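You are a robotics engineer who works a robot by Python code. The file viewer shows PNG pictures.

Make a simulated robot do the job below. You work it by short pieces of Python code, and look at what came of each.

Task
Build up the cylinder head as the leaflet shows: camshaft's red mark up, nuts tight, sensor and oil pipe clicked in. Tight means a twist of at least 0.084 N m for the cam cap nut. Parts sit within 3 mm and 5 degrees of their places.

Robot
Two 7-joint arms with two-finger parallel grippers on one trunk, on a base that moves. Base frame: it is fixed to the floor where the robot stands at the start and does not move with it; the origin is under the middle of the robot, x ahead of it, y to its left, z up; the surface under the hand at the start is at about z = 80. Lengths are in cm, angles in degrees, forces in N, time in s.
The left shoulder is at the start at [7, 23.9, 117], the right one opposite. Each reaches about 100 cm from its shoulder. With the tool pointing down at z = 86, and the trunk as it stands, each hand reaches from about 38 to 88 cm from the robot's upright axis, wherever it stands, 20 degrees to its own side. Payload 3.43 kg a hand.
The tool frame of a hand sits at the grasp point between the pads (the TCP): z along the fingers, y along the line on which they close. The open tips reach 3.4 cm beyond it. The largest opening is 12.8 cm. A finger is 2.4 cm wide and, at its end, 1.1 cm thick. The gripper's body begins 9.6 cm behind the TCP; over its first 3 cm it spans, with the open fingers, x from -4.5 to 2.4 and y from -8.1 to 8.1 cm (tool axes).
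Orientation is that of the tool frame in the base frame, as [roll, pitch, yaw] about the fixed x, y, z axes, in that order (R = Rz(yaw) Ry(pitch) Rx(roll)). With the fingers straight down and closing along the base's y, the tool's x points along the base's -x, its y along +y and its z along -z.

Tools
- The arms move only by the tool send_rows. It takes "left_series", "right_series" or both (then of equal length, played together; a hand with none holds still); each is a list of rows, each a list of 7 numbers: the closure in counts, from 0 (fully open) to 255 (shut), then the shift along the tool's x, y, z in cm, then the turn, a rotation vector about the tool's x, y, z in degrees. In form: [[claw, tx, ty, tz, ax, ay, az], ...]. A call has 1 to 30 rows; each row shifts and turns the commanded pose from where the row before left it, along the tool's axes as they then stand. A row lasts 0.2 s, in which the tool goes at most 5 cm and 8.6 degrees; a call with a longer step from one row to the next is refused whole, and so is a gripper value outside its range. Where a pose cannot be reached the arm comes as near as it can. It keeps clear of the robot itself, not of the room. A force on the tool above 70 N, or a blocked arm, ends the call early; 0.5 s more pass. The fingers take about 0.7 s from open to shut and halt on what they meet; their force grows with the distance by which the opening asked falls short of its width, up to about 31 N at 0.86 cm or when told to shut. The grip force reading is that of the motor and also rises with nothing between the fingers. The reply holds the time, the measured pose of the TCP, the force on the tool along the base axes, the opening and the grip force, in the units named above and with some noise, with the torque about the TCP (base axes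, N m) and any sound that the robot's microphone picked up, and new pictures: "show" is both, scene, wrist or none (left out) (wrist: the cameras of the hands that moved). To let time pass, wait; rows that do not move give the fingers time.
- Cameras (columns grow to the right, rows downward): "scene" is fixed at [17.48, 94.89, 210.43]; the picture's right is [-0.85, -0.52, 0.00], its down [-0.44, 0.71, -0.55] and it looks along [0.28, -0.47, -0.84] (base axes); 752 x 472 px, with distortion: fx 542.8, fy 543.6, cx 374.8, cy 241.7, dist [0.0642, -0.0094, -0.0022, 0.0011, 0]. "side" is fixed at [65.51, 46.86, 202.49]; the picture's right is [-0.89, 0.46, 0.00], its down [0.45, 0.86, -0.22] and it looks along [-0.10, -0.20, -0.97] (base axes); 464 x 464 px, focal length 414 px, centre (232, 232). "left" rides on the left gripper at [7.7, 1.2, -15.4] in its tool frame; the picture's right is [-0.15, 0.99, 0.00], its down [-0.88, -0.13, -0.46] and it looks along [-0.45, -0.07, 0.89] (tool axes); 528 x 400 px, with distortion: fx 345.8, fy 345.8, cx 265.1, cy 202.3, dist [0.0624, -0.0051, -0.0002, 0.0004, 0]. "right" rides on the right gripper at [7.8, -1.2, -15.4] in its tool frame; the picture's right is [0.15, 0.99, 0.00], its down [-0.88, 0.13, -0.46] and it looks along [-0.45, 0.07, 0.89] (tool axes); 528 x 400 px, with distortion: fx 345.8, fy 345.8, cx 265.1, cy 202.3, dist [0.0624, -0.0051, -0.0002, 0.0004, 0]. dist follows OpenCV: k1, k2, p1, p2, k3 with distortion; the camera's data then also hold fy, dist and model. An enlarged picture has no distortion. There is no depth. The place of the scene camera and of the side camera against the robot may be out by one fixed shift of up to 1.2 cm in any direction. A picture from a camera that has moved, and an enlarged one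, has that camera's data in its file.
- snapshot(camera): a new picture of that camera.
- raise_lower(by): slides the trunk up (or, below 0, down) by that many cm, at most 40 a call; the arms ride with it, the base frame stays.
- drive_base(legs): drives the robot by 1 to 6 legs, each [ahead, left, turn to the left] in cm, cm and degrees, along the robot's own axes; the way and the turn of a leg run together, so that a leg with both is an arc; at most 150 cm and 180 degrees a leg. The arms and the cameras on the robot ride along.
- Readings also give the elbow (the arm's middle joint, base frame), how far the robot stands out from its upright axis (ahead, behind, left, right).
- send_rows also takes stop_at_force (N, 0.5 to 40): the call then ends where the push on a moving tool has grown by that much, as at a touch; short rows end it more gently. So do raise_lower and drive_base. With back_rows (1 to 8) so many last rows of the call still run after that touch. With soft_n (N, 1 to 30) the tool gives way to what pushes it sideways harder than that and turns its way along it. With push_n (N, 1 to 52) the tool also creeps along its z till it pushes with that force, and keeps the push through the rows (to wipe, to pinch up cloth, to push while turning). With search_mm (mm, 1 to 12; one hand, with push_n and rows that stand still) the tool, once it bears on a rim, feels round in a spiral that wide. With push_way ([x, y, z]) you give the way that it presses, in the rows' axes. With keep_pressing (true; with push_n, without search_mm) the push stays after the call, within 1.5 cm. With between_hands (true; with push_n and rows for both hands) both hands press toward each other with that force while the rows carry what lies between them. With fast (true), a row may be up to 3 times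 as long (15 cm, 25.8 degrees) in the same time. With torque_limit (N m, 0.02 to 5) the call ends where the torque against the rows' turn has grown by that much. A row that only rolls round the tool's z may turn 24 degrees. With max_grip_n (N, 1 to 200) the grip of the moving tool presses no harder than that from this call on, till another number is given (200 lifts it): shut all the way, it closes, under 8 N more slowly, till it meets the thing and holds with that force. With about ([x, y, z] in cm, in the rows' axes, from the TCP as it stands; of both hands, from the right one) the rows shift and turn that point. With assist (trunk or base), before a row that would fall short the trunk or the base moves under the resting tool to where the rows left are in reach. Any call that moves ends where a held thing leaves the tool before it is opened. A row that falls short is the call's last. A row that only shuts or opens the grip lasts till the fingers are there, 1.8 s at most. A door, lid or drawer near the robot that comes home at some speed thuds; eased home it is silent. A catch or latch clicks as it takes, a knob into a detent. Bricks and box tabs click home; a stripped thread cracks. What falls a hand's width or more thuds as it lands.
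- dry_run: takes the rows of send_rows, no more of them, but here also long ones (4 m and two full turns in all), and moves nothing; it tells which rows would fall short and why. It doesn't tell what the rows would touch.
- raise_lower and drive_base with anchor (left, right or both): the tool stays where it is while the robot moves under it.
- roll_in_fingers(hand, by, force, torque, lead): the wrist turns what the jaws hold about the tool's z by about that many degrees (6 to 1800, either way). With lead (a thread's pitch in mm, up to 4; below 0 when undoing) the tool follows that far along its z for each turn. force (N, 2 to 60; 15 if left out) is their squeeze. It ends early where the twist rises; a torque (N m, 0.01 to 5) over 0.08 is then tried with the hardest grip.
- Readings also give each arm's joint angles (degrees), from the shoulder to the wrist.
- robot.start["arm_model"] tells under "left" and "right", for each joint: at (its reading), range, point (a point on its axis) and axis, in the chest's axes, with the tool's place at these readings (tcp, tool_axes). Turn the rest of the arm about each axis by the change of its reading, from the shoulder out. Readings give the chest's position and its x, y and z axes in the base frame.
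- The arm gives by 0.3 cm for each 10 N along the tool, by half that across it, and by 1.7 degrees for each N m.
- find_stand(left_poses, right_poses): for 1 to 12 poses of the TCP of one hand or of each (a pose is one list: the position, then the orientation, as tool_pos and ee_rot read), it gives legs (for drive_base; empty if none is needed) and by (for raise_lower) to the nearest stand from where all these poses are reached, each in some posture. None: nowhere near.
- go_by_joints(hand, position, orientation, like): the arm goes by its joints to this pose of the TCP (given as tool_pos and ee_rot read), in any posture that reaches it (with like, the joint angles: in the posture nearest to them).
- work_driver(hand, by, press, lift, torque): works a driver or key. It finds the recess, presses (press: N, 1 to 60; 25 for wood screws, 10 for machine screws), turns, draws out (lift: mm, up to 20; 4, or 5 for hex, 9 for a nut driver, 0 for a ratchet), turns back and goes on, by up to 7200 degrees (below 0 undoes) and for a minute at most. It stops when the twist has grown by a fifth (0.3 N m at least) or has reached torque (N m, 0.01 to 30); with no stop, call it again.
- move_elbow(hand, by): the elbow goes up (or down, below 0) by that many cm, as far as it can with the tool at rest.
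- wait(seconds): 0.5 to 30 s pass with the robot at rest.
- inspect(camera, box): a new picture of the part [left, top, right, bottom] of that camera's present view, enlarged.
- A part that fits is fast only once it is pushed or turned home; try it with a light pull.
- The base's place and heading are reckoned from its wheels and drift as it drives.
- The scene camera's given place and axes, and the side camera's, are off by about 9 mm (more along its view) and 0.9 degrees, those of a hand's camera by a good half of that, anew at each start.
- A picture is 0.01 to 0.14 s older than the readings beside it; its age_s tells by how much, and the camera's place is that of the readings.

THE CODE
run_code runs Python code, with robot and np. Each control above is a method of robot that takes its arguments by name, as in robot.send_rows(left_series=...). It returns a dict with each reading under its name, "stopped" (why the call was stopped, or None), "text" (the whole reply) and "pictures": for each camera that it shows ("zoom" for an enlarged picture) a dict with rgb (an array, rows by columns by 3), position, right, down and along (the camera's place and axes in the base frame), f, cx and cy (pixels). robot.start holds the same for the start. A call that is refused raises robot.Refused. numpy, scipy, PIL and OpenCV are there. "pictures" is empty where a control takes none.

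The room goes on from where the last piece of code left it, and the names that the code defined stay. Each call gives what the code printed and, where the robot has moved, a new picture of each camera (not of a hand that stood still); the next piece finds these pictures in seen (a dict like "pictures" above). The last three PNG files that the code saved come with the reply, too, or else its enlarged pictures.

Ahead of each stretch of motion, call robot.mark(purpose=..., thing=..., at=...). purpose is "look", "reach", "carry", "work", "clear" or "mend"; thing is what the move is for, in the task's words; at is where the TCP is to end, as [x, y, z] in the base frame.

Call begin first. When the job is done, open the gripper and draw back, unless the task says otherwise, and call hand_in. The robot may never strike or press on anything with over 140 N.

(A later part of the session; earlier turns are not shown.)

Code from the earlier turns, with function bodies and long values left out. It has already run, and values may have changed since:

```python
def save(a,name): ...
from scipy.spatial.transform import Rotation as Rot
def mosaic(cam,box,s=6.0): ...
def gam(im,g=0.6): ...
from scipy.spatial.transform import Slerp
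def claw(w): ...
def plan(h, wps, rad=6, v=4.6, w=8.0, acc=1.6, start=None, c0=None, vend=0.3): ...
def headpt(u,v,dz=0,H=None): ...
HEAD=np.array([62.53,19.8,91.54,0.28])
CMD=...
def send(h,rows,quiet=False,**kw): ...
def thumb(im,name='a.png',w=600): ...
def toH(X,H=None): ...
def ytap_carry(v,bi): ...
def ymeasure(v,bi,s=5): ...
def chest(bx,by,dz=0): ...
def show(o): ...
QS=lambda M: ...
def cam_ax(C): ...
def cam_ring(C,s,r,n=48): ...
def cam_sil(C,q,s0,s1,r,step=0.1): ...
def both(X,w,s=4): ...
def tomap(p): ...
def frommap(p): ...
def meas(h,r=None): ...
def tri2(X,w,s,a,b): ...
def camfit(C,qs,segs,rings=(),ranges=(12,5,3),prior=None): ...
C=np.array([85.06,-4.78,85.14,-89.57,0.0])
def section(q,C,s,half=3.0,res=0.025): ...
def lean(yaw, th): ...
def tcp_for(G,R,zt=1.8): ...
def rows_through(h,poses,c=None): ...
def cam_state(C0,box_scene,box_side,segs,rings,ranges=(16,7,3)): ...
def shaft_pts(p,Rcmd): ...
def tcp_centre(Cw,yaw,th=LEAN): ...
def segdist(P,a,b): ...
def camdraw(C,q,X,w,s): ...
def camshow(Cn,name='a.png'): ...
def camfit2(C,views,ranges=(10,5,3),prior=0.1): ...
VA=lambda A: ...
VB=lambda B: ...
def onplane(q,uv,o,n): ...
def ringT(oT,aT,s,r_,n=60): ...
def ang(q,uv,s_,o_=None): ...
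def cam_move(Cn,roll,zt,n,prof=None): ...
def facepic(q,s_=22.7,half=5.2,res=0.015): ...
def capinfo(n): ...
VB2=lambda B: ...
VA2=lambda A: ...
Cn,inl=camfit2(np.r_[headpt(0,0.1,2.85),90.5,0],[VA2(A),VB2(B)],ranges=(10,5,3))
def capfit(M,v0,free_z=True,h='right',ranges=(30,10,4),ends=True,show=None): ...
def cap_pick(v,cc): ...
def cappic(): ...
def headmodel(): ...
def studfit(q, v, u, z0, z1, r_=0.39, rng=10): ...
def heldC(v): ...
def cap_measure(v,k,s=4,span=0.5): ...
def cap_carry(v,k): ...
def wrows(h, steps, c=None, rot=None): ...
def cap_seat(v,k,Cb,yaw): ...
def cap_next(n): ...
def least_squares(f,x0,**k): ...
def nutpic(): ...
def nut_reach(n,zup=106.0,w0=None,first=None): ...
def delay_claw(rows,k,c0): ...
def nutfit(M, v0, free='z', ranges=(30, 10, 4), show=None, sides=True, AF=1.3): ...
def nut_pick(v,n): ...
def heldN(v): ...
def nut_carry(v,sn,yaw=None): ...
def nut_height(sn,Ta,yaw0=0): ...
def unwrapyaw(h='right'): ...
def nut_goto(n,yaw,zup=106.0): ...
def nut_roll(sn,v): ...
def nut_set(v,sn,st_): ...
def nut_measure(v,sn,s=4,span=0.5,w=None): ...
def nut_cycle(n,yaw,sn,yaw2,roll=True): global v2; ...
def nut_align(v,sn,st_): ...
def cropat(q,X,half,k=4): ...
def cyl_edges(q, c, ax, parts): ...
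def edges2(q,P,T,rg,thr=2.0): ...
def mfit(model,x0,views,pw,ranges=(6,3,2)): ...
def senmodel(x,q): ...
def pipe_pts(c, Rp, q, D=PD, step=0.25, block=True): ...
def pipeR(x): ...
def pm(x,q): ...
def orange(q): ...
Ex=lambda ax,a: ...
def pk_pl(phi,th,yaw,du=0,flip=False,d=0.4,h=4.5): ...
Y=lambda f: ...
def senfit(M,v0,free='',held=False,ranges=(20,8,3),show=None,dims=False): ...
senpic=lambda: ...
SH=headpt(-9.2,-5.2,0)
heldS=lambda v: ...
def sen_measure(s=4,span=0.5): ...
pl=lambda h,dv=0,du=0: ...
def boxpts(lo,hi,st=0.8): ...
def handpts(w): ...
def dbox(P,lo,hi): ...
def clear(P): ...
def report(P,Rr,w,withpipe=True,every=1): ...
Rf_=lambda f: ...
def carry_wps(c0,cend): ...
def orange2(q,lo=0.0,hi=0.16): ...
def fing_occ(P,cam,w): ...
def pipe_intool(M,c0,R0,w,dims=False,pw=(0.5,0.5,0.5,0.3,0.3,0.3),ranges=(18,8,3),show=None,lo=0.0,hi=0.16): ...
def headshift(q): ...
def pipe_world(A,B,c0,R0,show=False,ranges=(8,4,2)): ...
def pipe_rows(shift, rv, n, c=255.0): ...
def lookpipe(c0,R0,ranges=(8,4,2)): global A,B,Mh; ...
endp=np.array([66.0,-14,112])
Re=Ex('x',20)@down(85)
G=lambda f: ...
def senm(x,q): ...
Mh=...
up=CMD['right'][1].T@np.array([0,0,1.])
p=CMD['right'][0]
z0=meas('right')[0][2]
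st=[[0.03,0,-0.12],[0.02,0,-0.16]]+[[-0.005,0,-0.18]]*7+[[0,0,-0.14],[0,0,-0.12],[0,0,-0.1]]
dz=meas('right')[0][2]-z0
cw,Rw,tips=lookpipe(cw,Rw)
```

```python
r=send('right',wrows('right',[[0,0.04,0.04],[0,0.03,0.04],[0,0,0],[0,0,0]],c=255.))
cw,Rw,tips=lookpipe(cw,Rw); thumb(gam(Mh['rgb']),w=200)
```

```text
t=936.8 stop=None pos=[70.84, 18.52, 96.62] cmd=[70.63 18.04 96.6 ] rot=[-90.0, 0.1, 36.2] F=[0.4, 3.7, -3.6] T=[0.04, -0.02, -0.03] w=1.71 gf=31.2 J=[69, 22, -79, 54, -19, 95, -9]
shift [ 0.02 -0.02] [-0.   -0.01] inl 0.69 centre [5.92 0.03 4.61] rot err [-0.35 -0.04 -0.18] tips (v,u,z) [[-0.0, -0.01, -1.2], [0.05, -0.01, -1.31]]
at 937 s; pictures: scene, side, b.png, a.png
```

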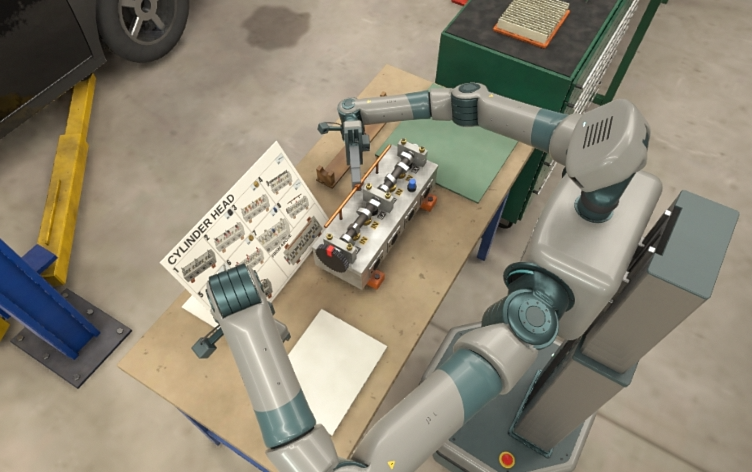

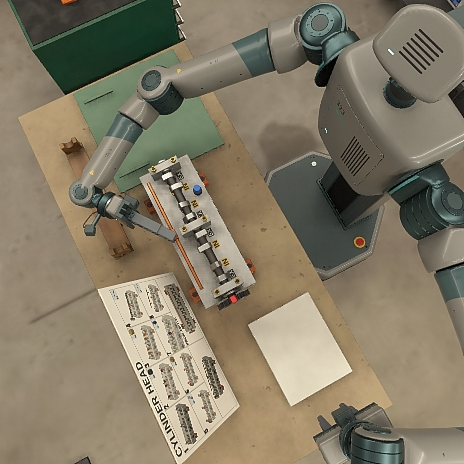

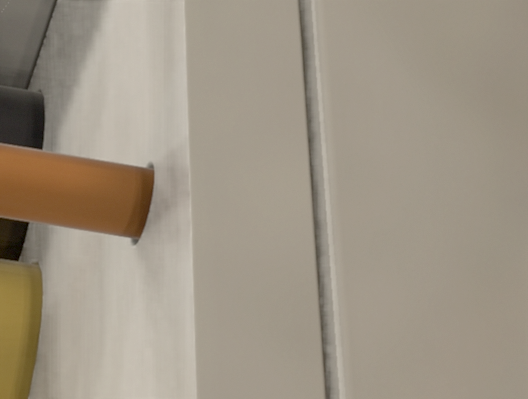

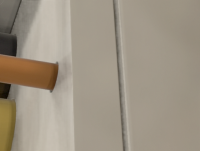

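```python
robot.mark(purpose='clear',thing='oil pipe',at=endp.tolist())
r=send('right',wrows('right',[[0,0.02,-0.1],[0,0.02,-0.08]],c=255.))
r=send('right',[[float(claw(w_)),0,0,0,0,0,0] for w_ in (1.0,1.36,1.72,2.15,2.8)])
cw,Rw,tips=lookpipe(cw,Rw); thumb(gam(Mh['rgb']),w=200); print(r.get('heard'))
```

```text
t=937.6 stop=None pos=[70.84, 18.52, 96.62] cmd=[70.63 18.08 96.42] rot=[-90.0, 0.1, 36.2] F=[0.0, -0.8, 1.1] T=[0.0, -0.03, 0.0] w=1.71 gf=30.9 J=[69, 22, -79, 54, -19, 95, -9]
t=939.5 stop=None pos=[70.87, 18.46, 96.42] cmd=[70.63 18.08 96.42] rot=[-89.9, 0.1, 36.3] F=[0.9, -0.9, 0.5] T=[0.01, -0.01, -0.01] w=2.79 gf=0.0 J=[69, 22, -80, 53, -18, 95, -10]
shift [ 0.02 -0.02] [-0.   -0.01] inl 0.7 centre [5.92 0.03 4.61] rot err [-0.34 -0.03 -0.18] tips (v,u,z) [[-0.0, -0.0, -1.2], [0.05, -0.0, -1.31]]
None
at 940 s; pictures: scene, right, side, b.png, a.png
```

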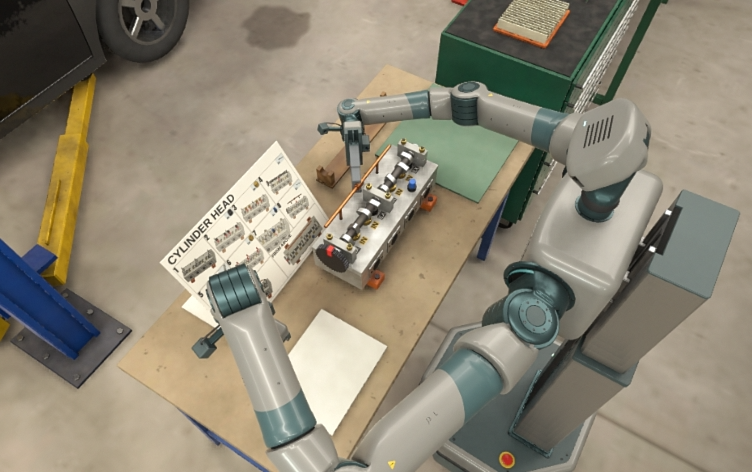

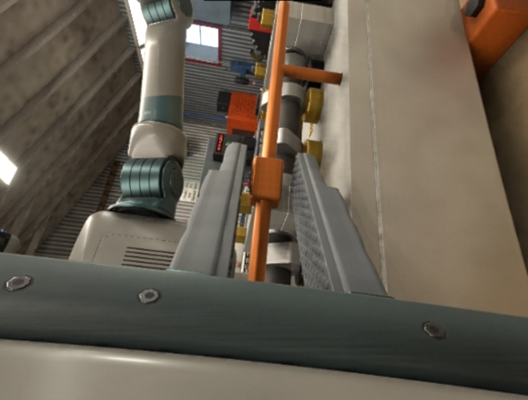

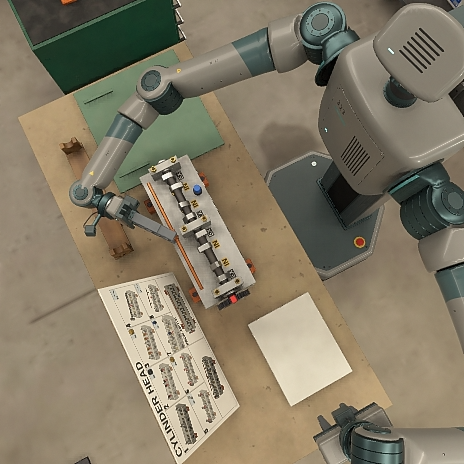

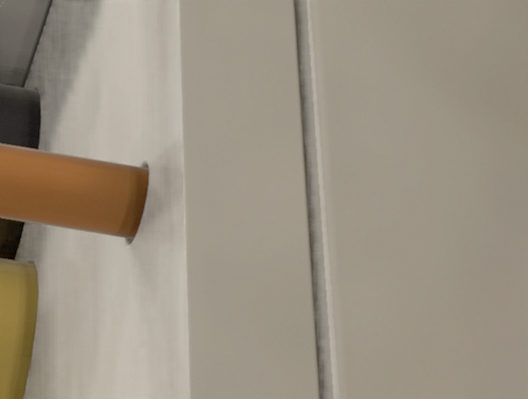

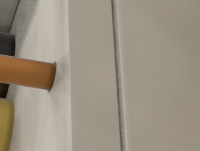

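```python
p0,R0=CMD['right']; out=p0-R0[:,2]*5.5+[1.2,0,0.15]
s3=Slerp([0,1],Rot.from_matrix([R0,Re])); G=lambda f:s3(f).as_matrix()
rows,P,Rr=plan('right',[(out,R0),(out+[0.3,-1.5,9],G(0.2)),(endp,Re)],rad=[(1.2,2.5),(4,6)],start=CMD['right'])
for k,r_ in enumerate(rows): r_[0]=float(claw(np.interp(k,[0,6,len(rows)-1],[2.8,2.8,6.0])))
robot.mark(purpose='clear',thing='oil pipe',at=endp.tolist())
r=send('right',rows); print('heard',r.get('heard'))
cw,Rw,tips=lookpipe(cw,Rw)
Abig=QS(mosaic('scene',[300,130,445,295],s=6)); Bbig=QS(mosaic('side',[130,140,265,320],s=6)); Vs=[headshift(Abig)[0],headshift(Bbig)[0]]
xs2,inl=mfit(senm,np.r_[SH-[0,0,1.25],0,0],Vs,[0,0,0,.3,.3],ranges=(4,2,2)); print('sensor foot',toH(xs2[None,:3])[0],'tilt',xs2[3:],inl)
try: print('cam',camfit2(C,[VA2(Abig),VB2(Bbig)]))
except Exception as e: print('camfit',repr(e))
save(gam(Abig['rgb']),'a.png')
save(np.hstack([np.vstack([gam(cropat(Vs[0],headpt(u,v,5.8),28,k=4)['rgb']) for v in (2.9,-2.9)]) for u in (-18.4,0,18.4)]),'b.png')
thumb(facepic(Abig,22.8),'c.png',w=350)
```

```text
t=943.2 stop=None pos=[66.06, -13.7, 111.84] cmd=[ 66. -14. 112.] rot=[-178.2, -20.1, 84.7] F=[-0.2, 0.0, 0.0] T=[0.02, 0.01, 0.0] w=5.97 gf=0.0 J=[101, 62, -79, 97, -66, 97, -44]
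heard None
shift [ 0.02 -0.02] [-0.   -0.01] inl 0.69 centre [5.92 0.03 4.6 ] rot err [-0.37 -0.04 -0.18] tips (v,u,z) [[-0.0, -0.01, -1.2], [0.05, -0.01, -1.32]]
sensor foot [-5.21 -9.23 -1.25] tilt [-0.05  0.12] 0.93
cam (array([ 83.8 ,  -2.22,  86.62, -84.51,  -6.22]), np.float64(0.7903225806451613))
at 943 s; pictures: scene, right, side, a.png, b.png, c.png
```

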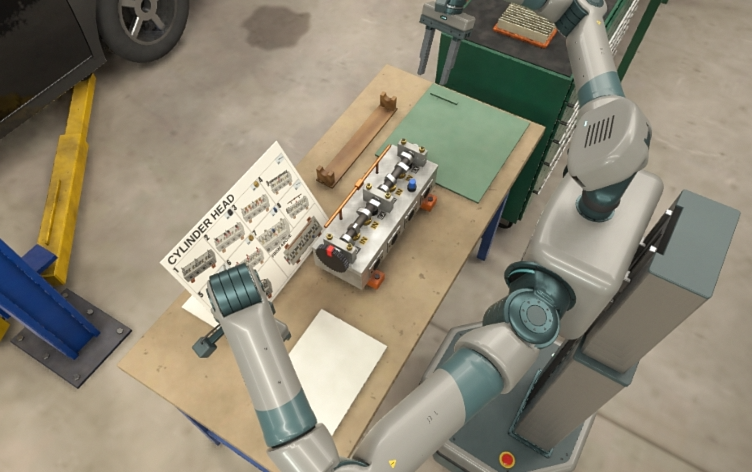

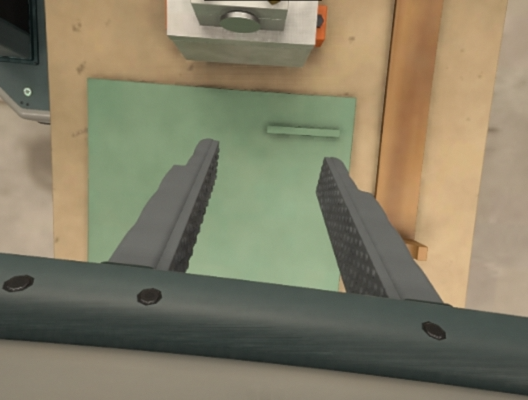

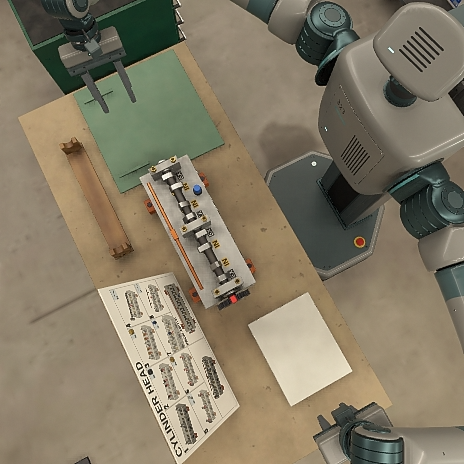

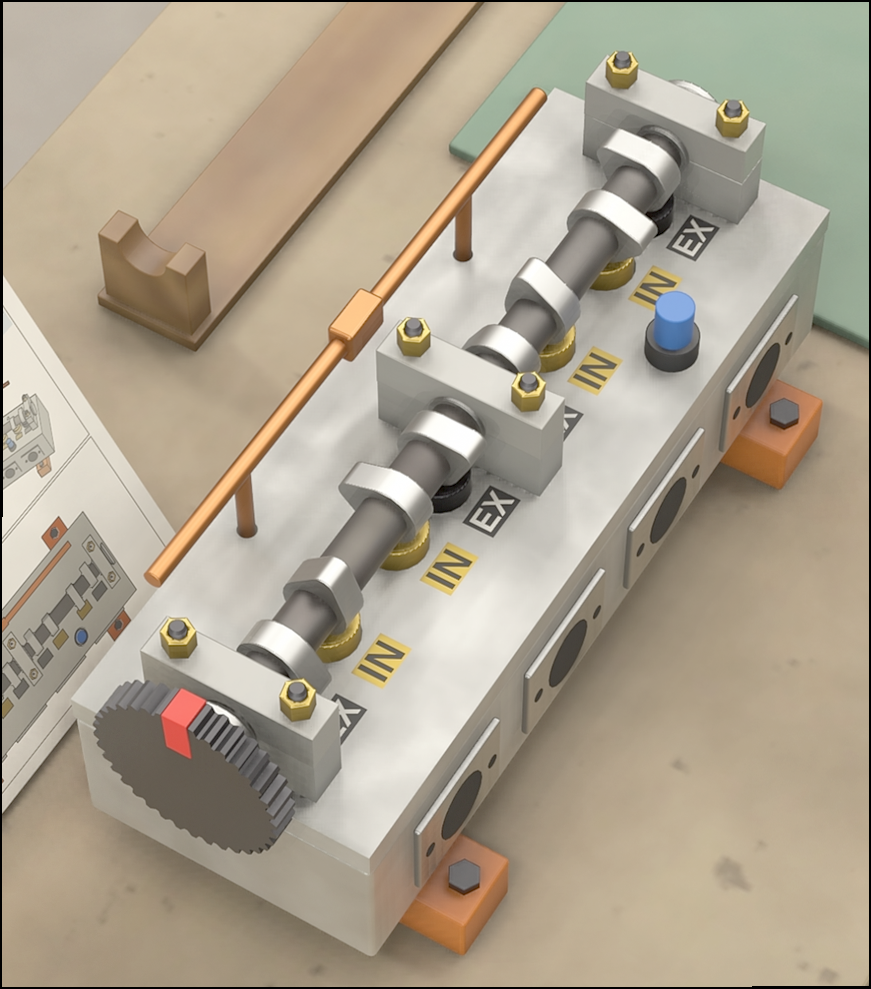

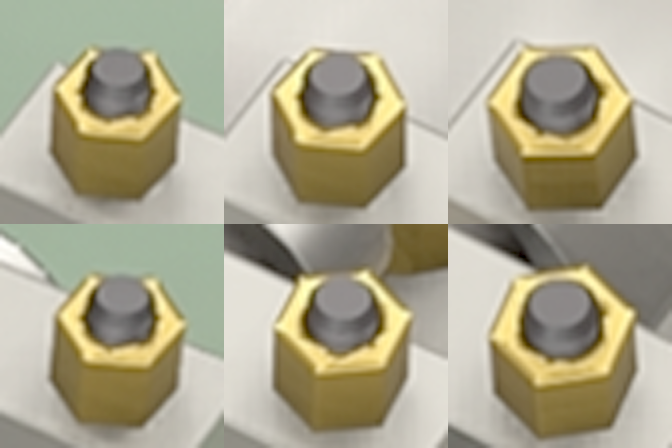

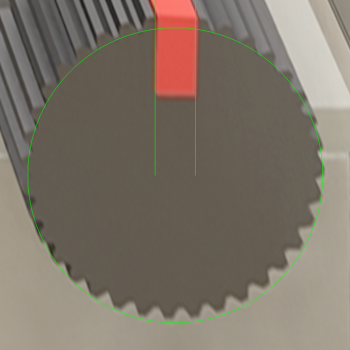

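```python
Cf,inl=camfit2(Cn,[VA2(Abig),VB2(Bbig)]); print(toH(Cf[None,:3])[0],Cf[3]-90-HEAD[3],Cf[4],inl); thumb(facepic(Abig,22.8),w=200)
```

```text
[0.01 0.09 2.89] 0.015523286257686286 0.047274304911003054 0.7527472527472527
at 943 s; pictures: a.png
```

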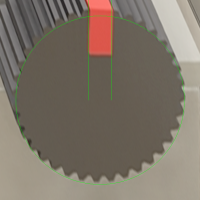

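Request:
hand_in()

```text
Handed in.
```

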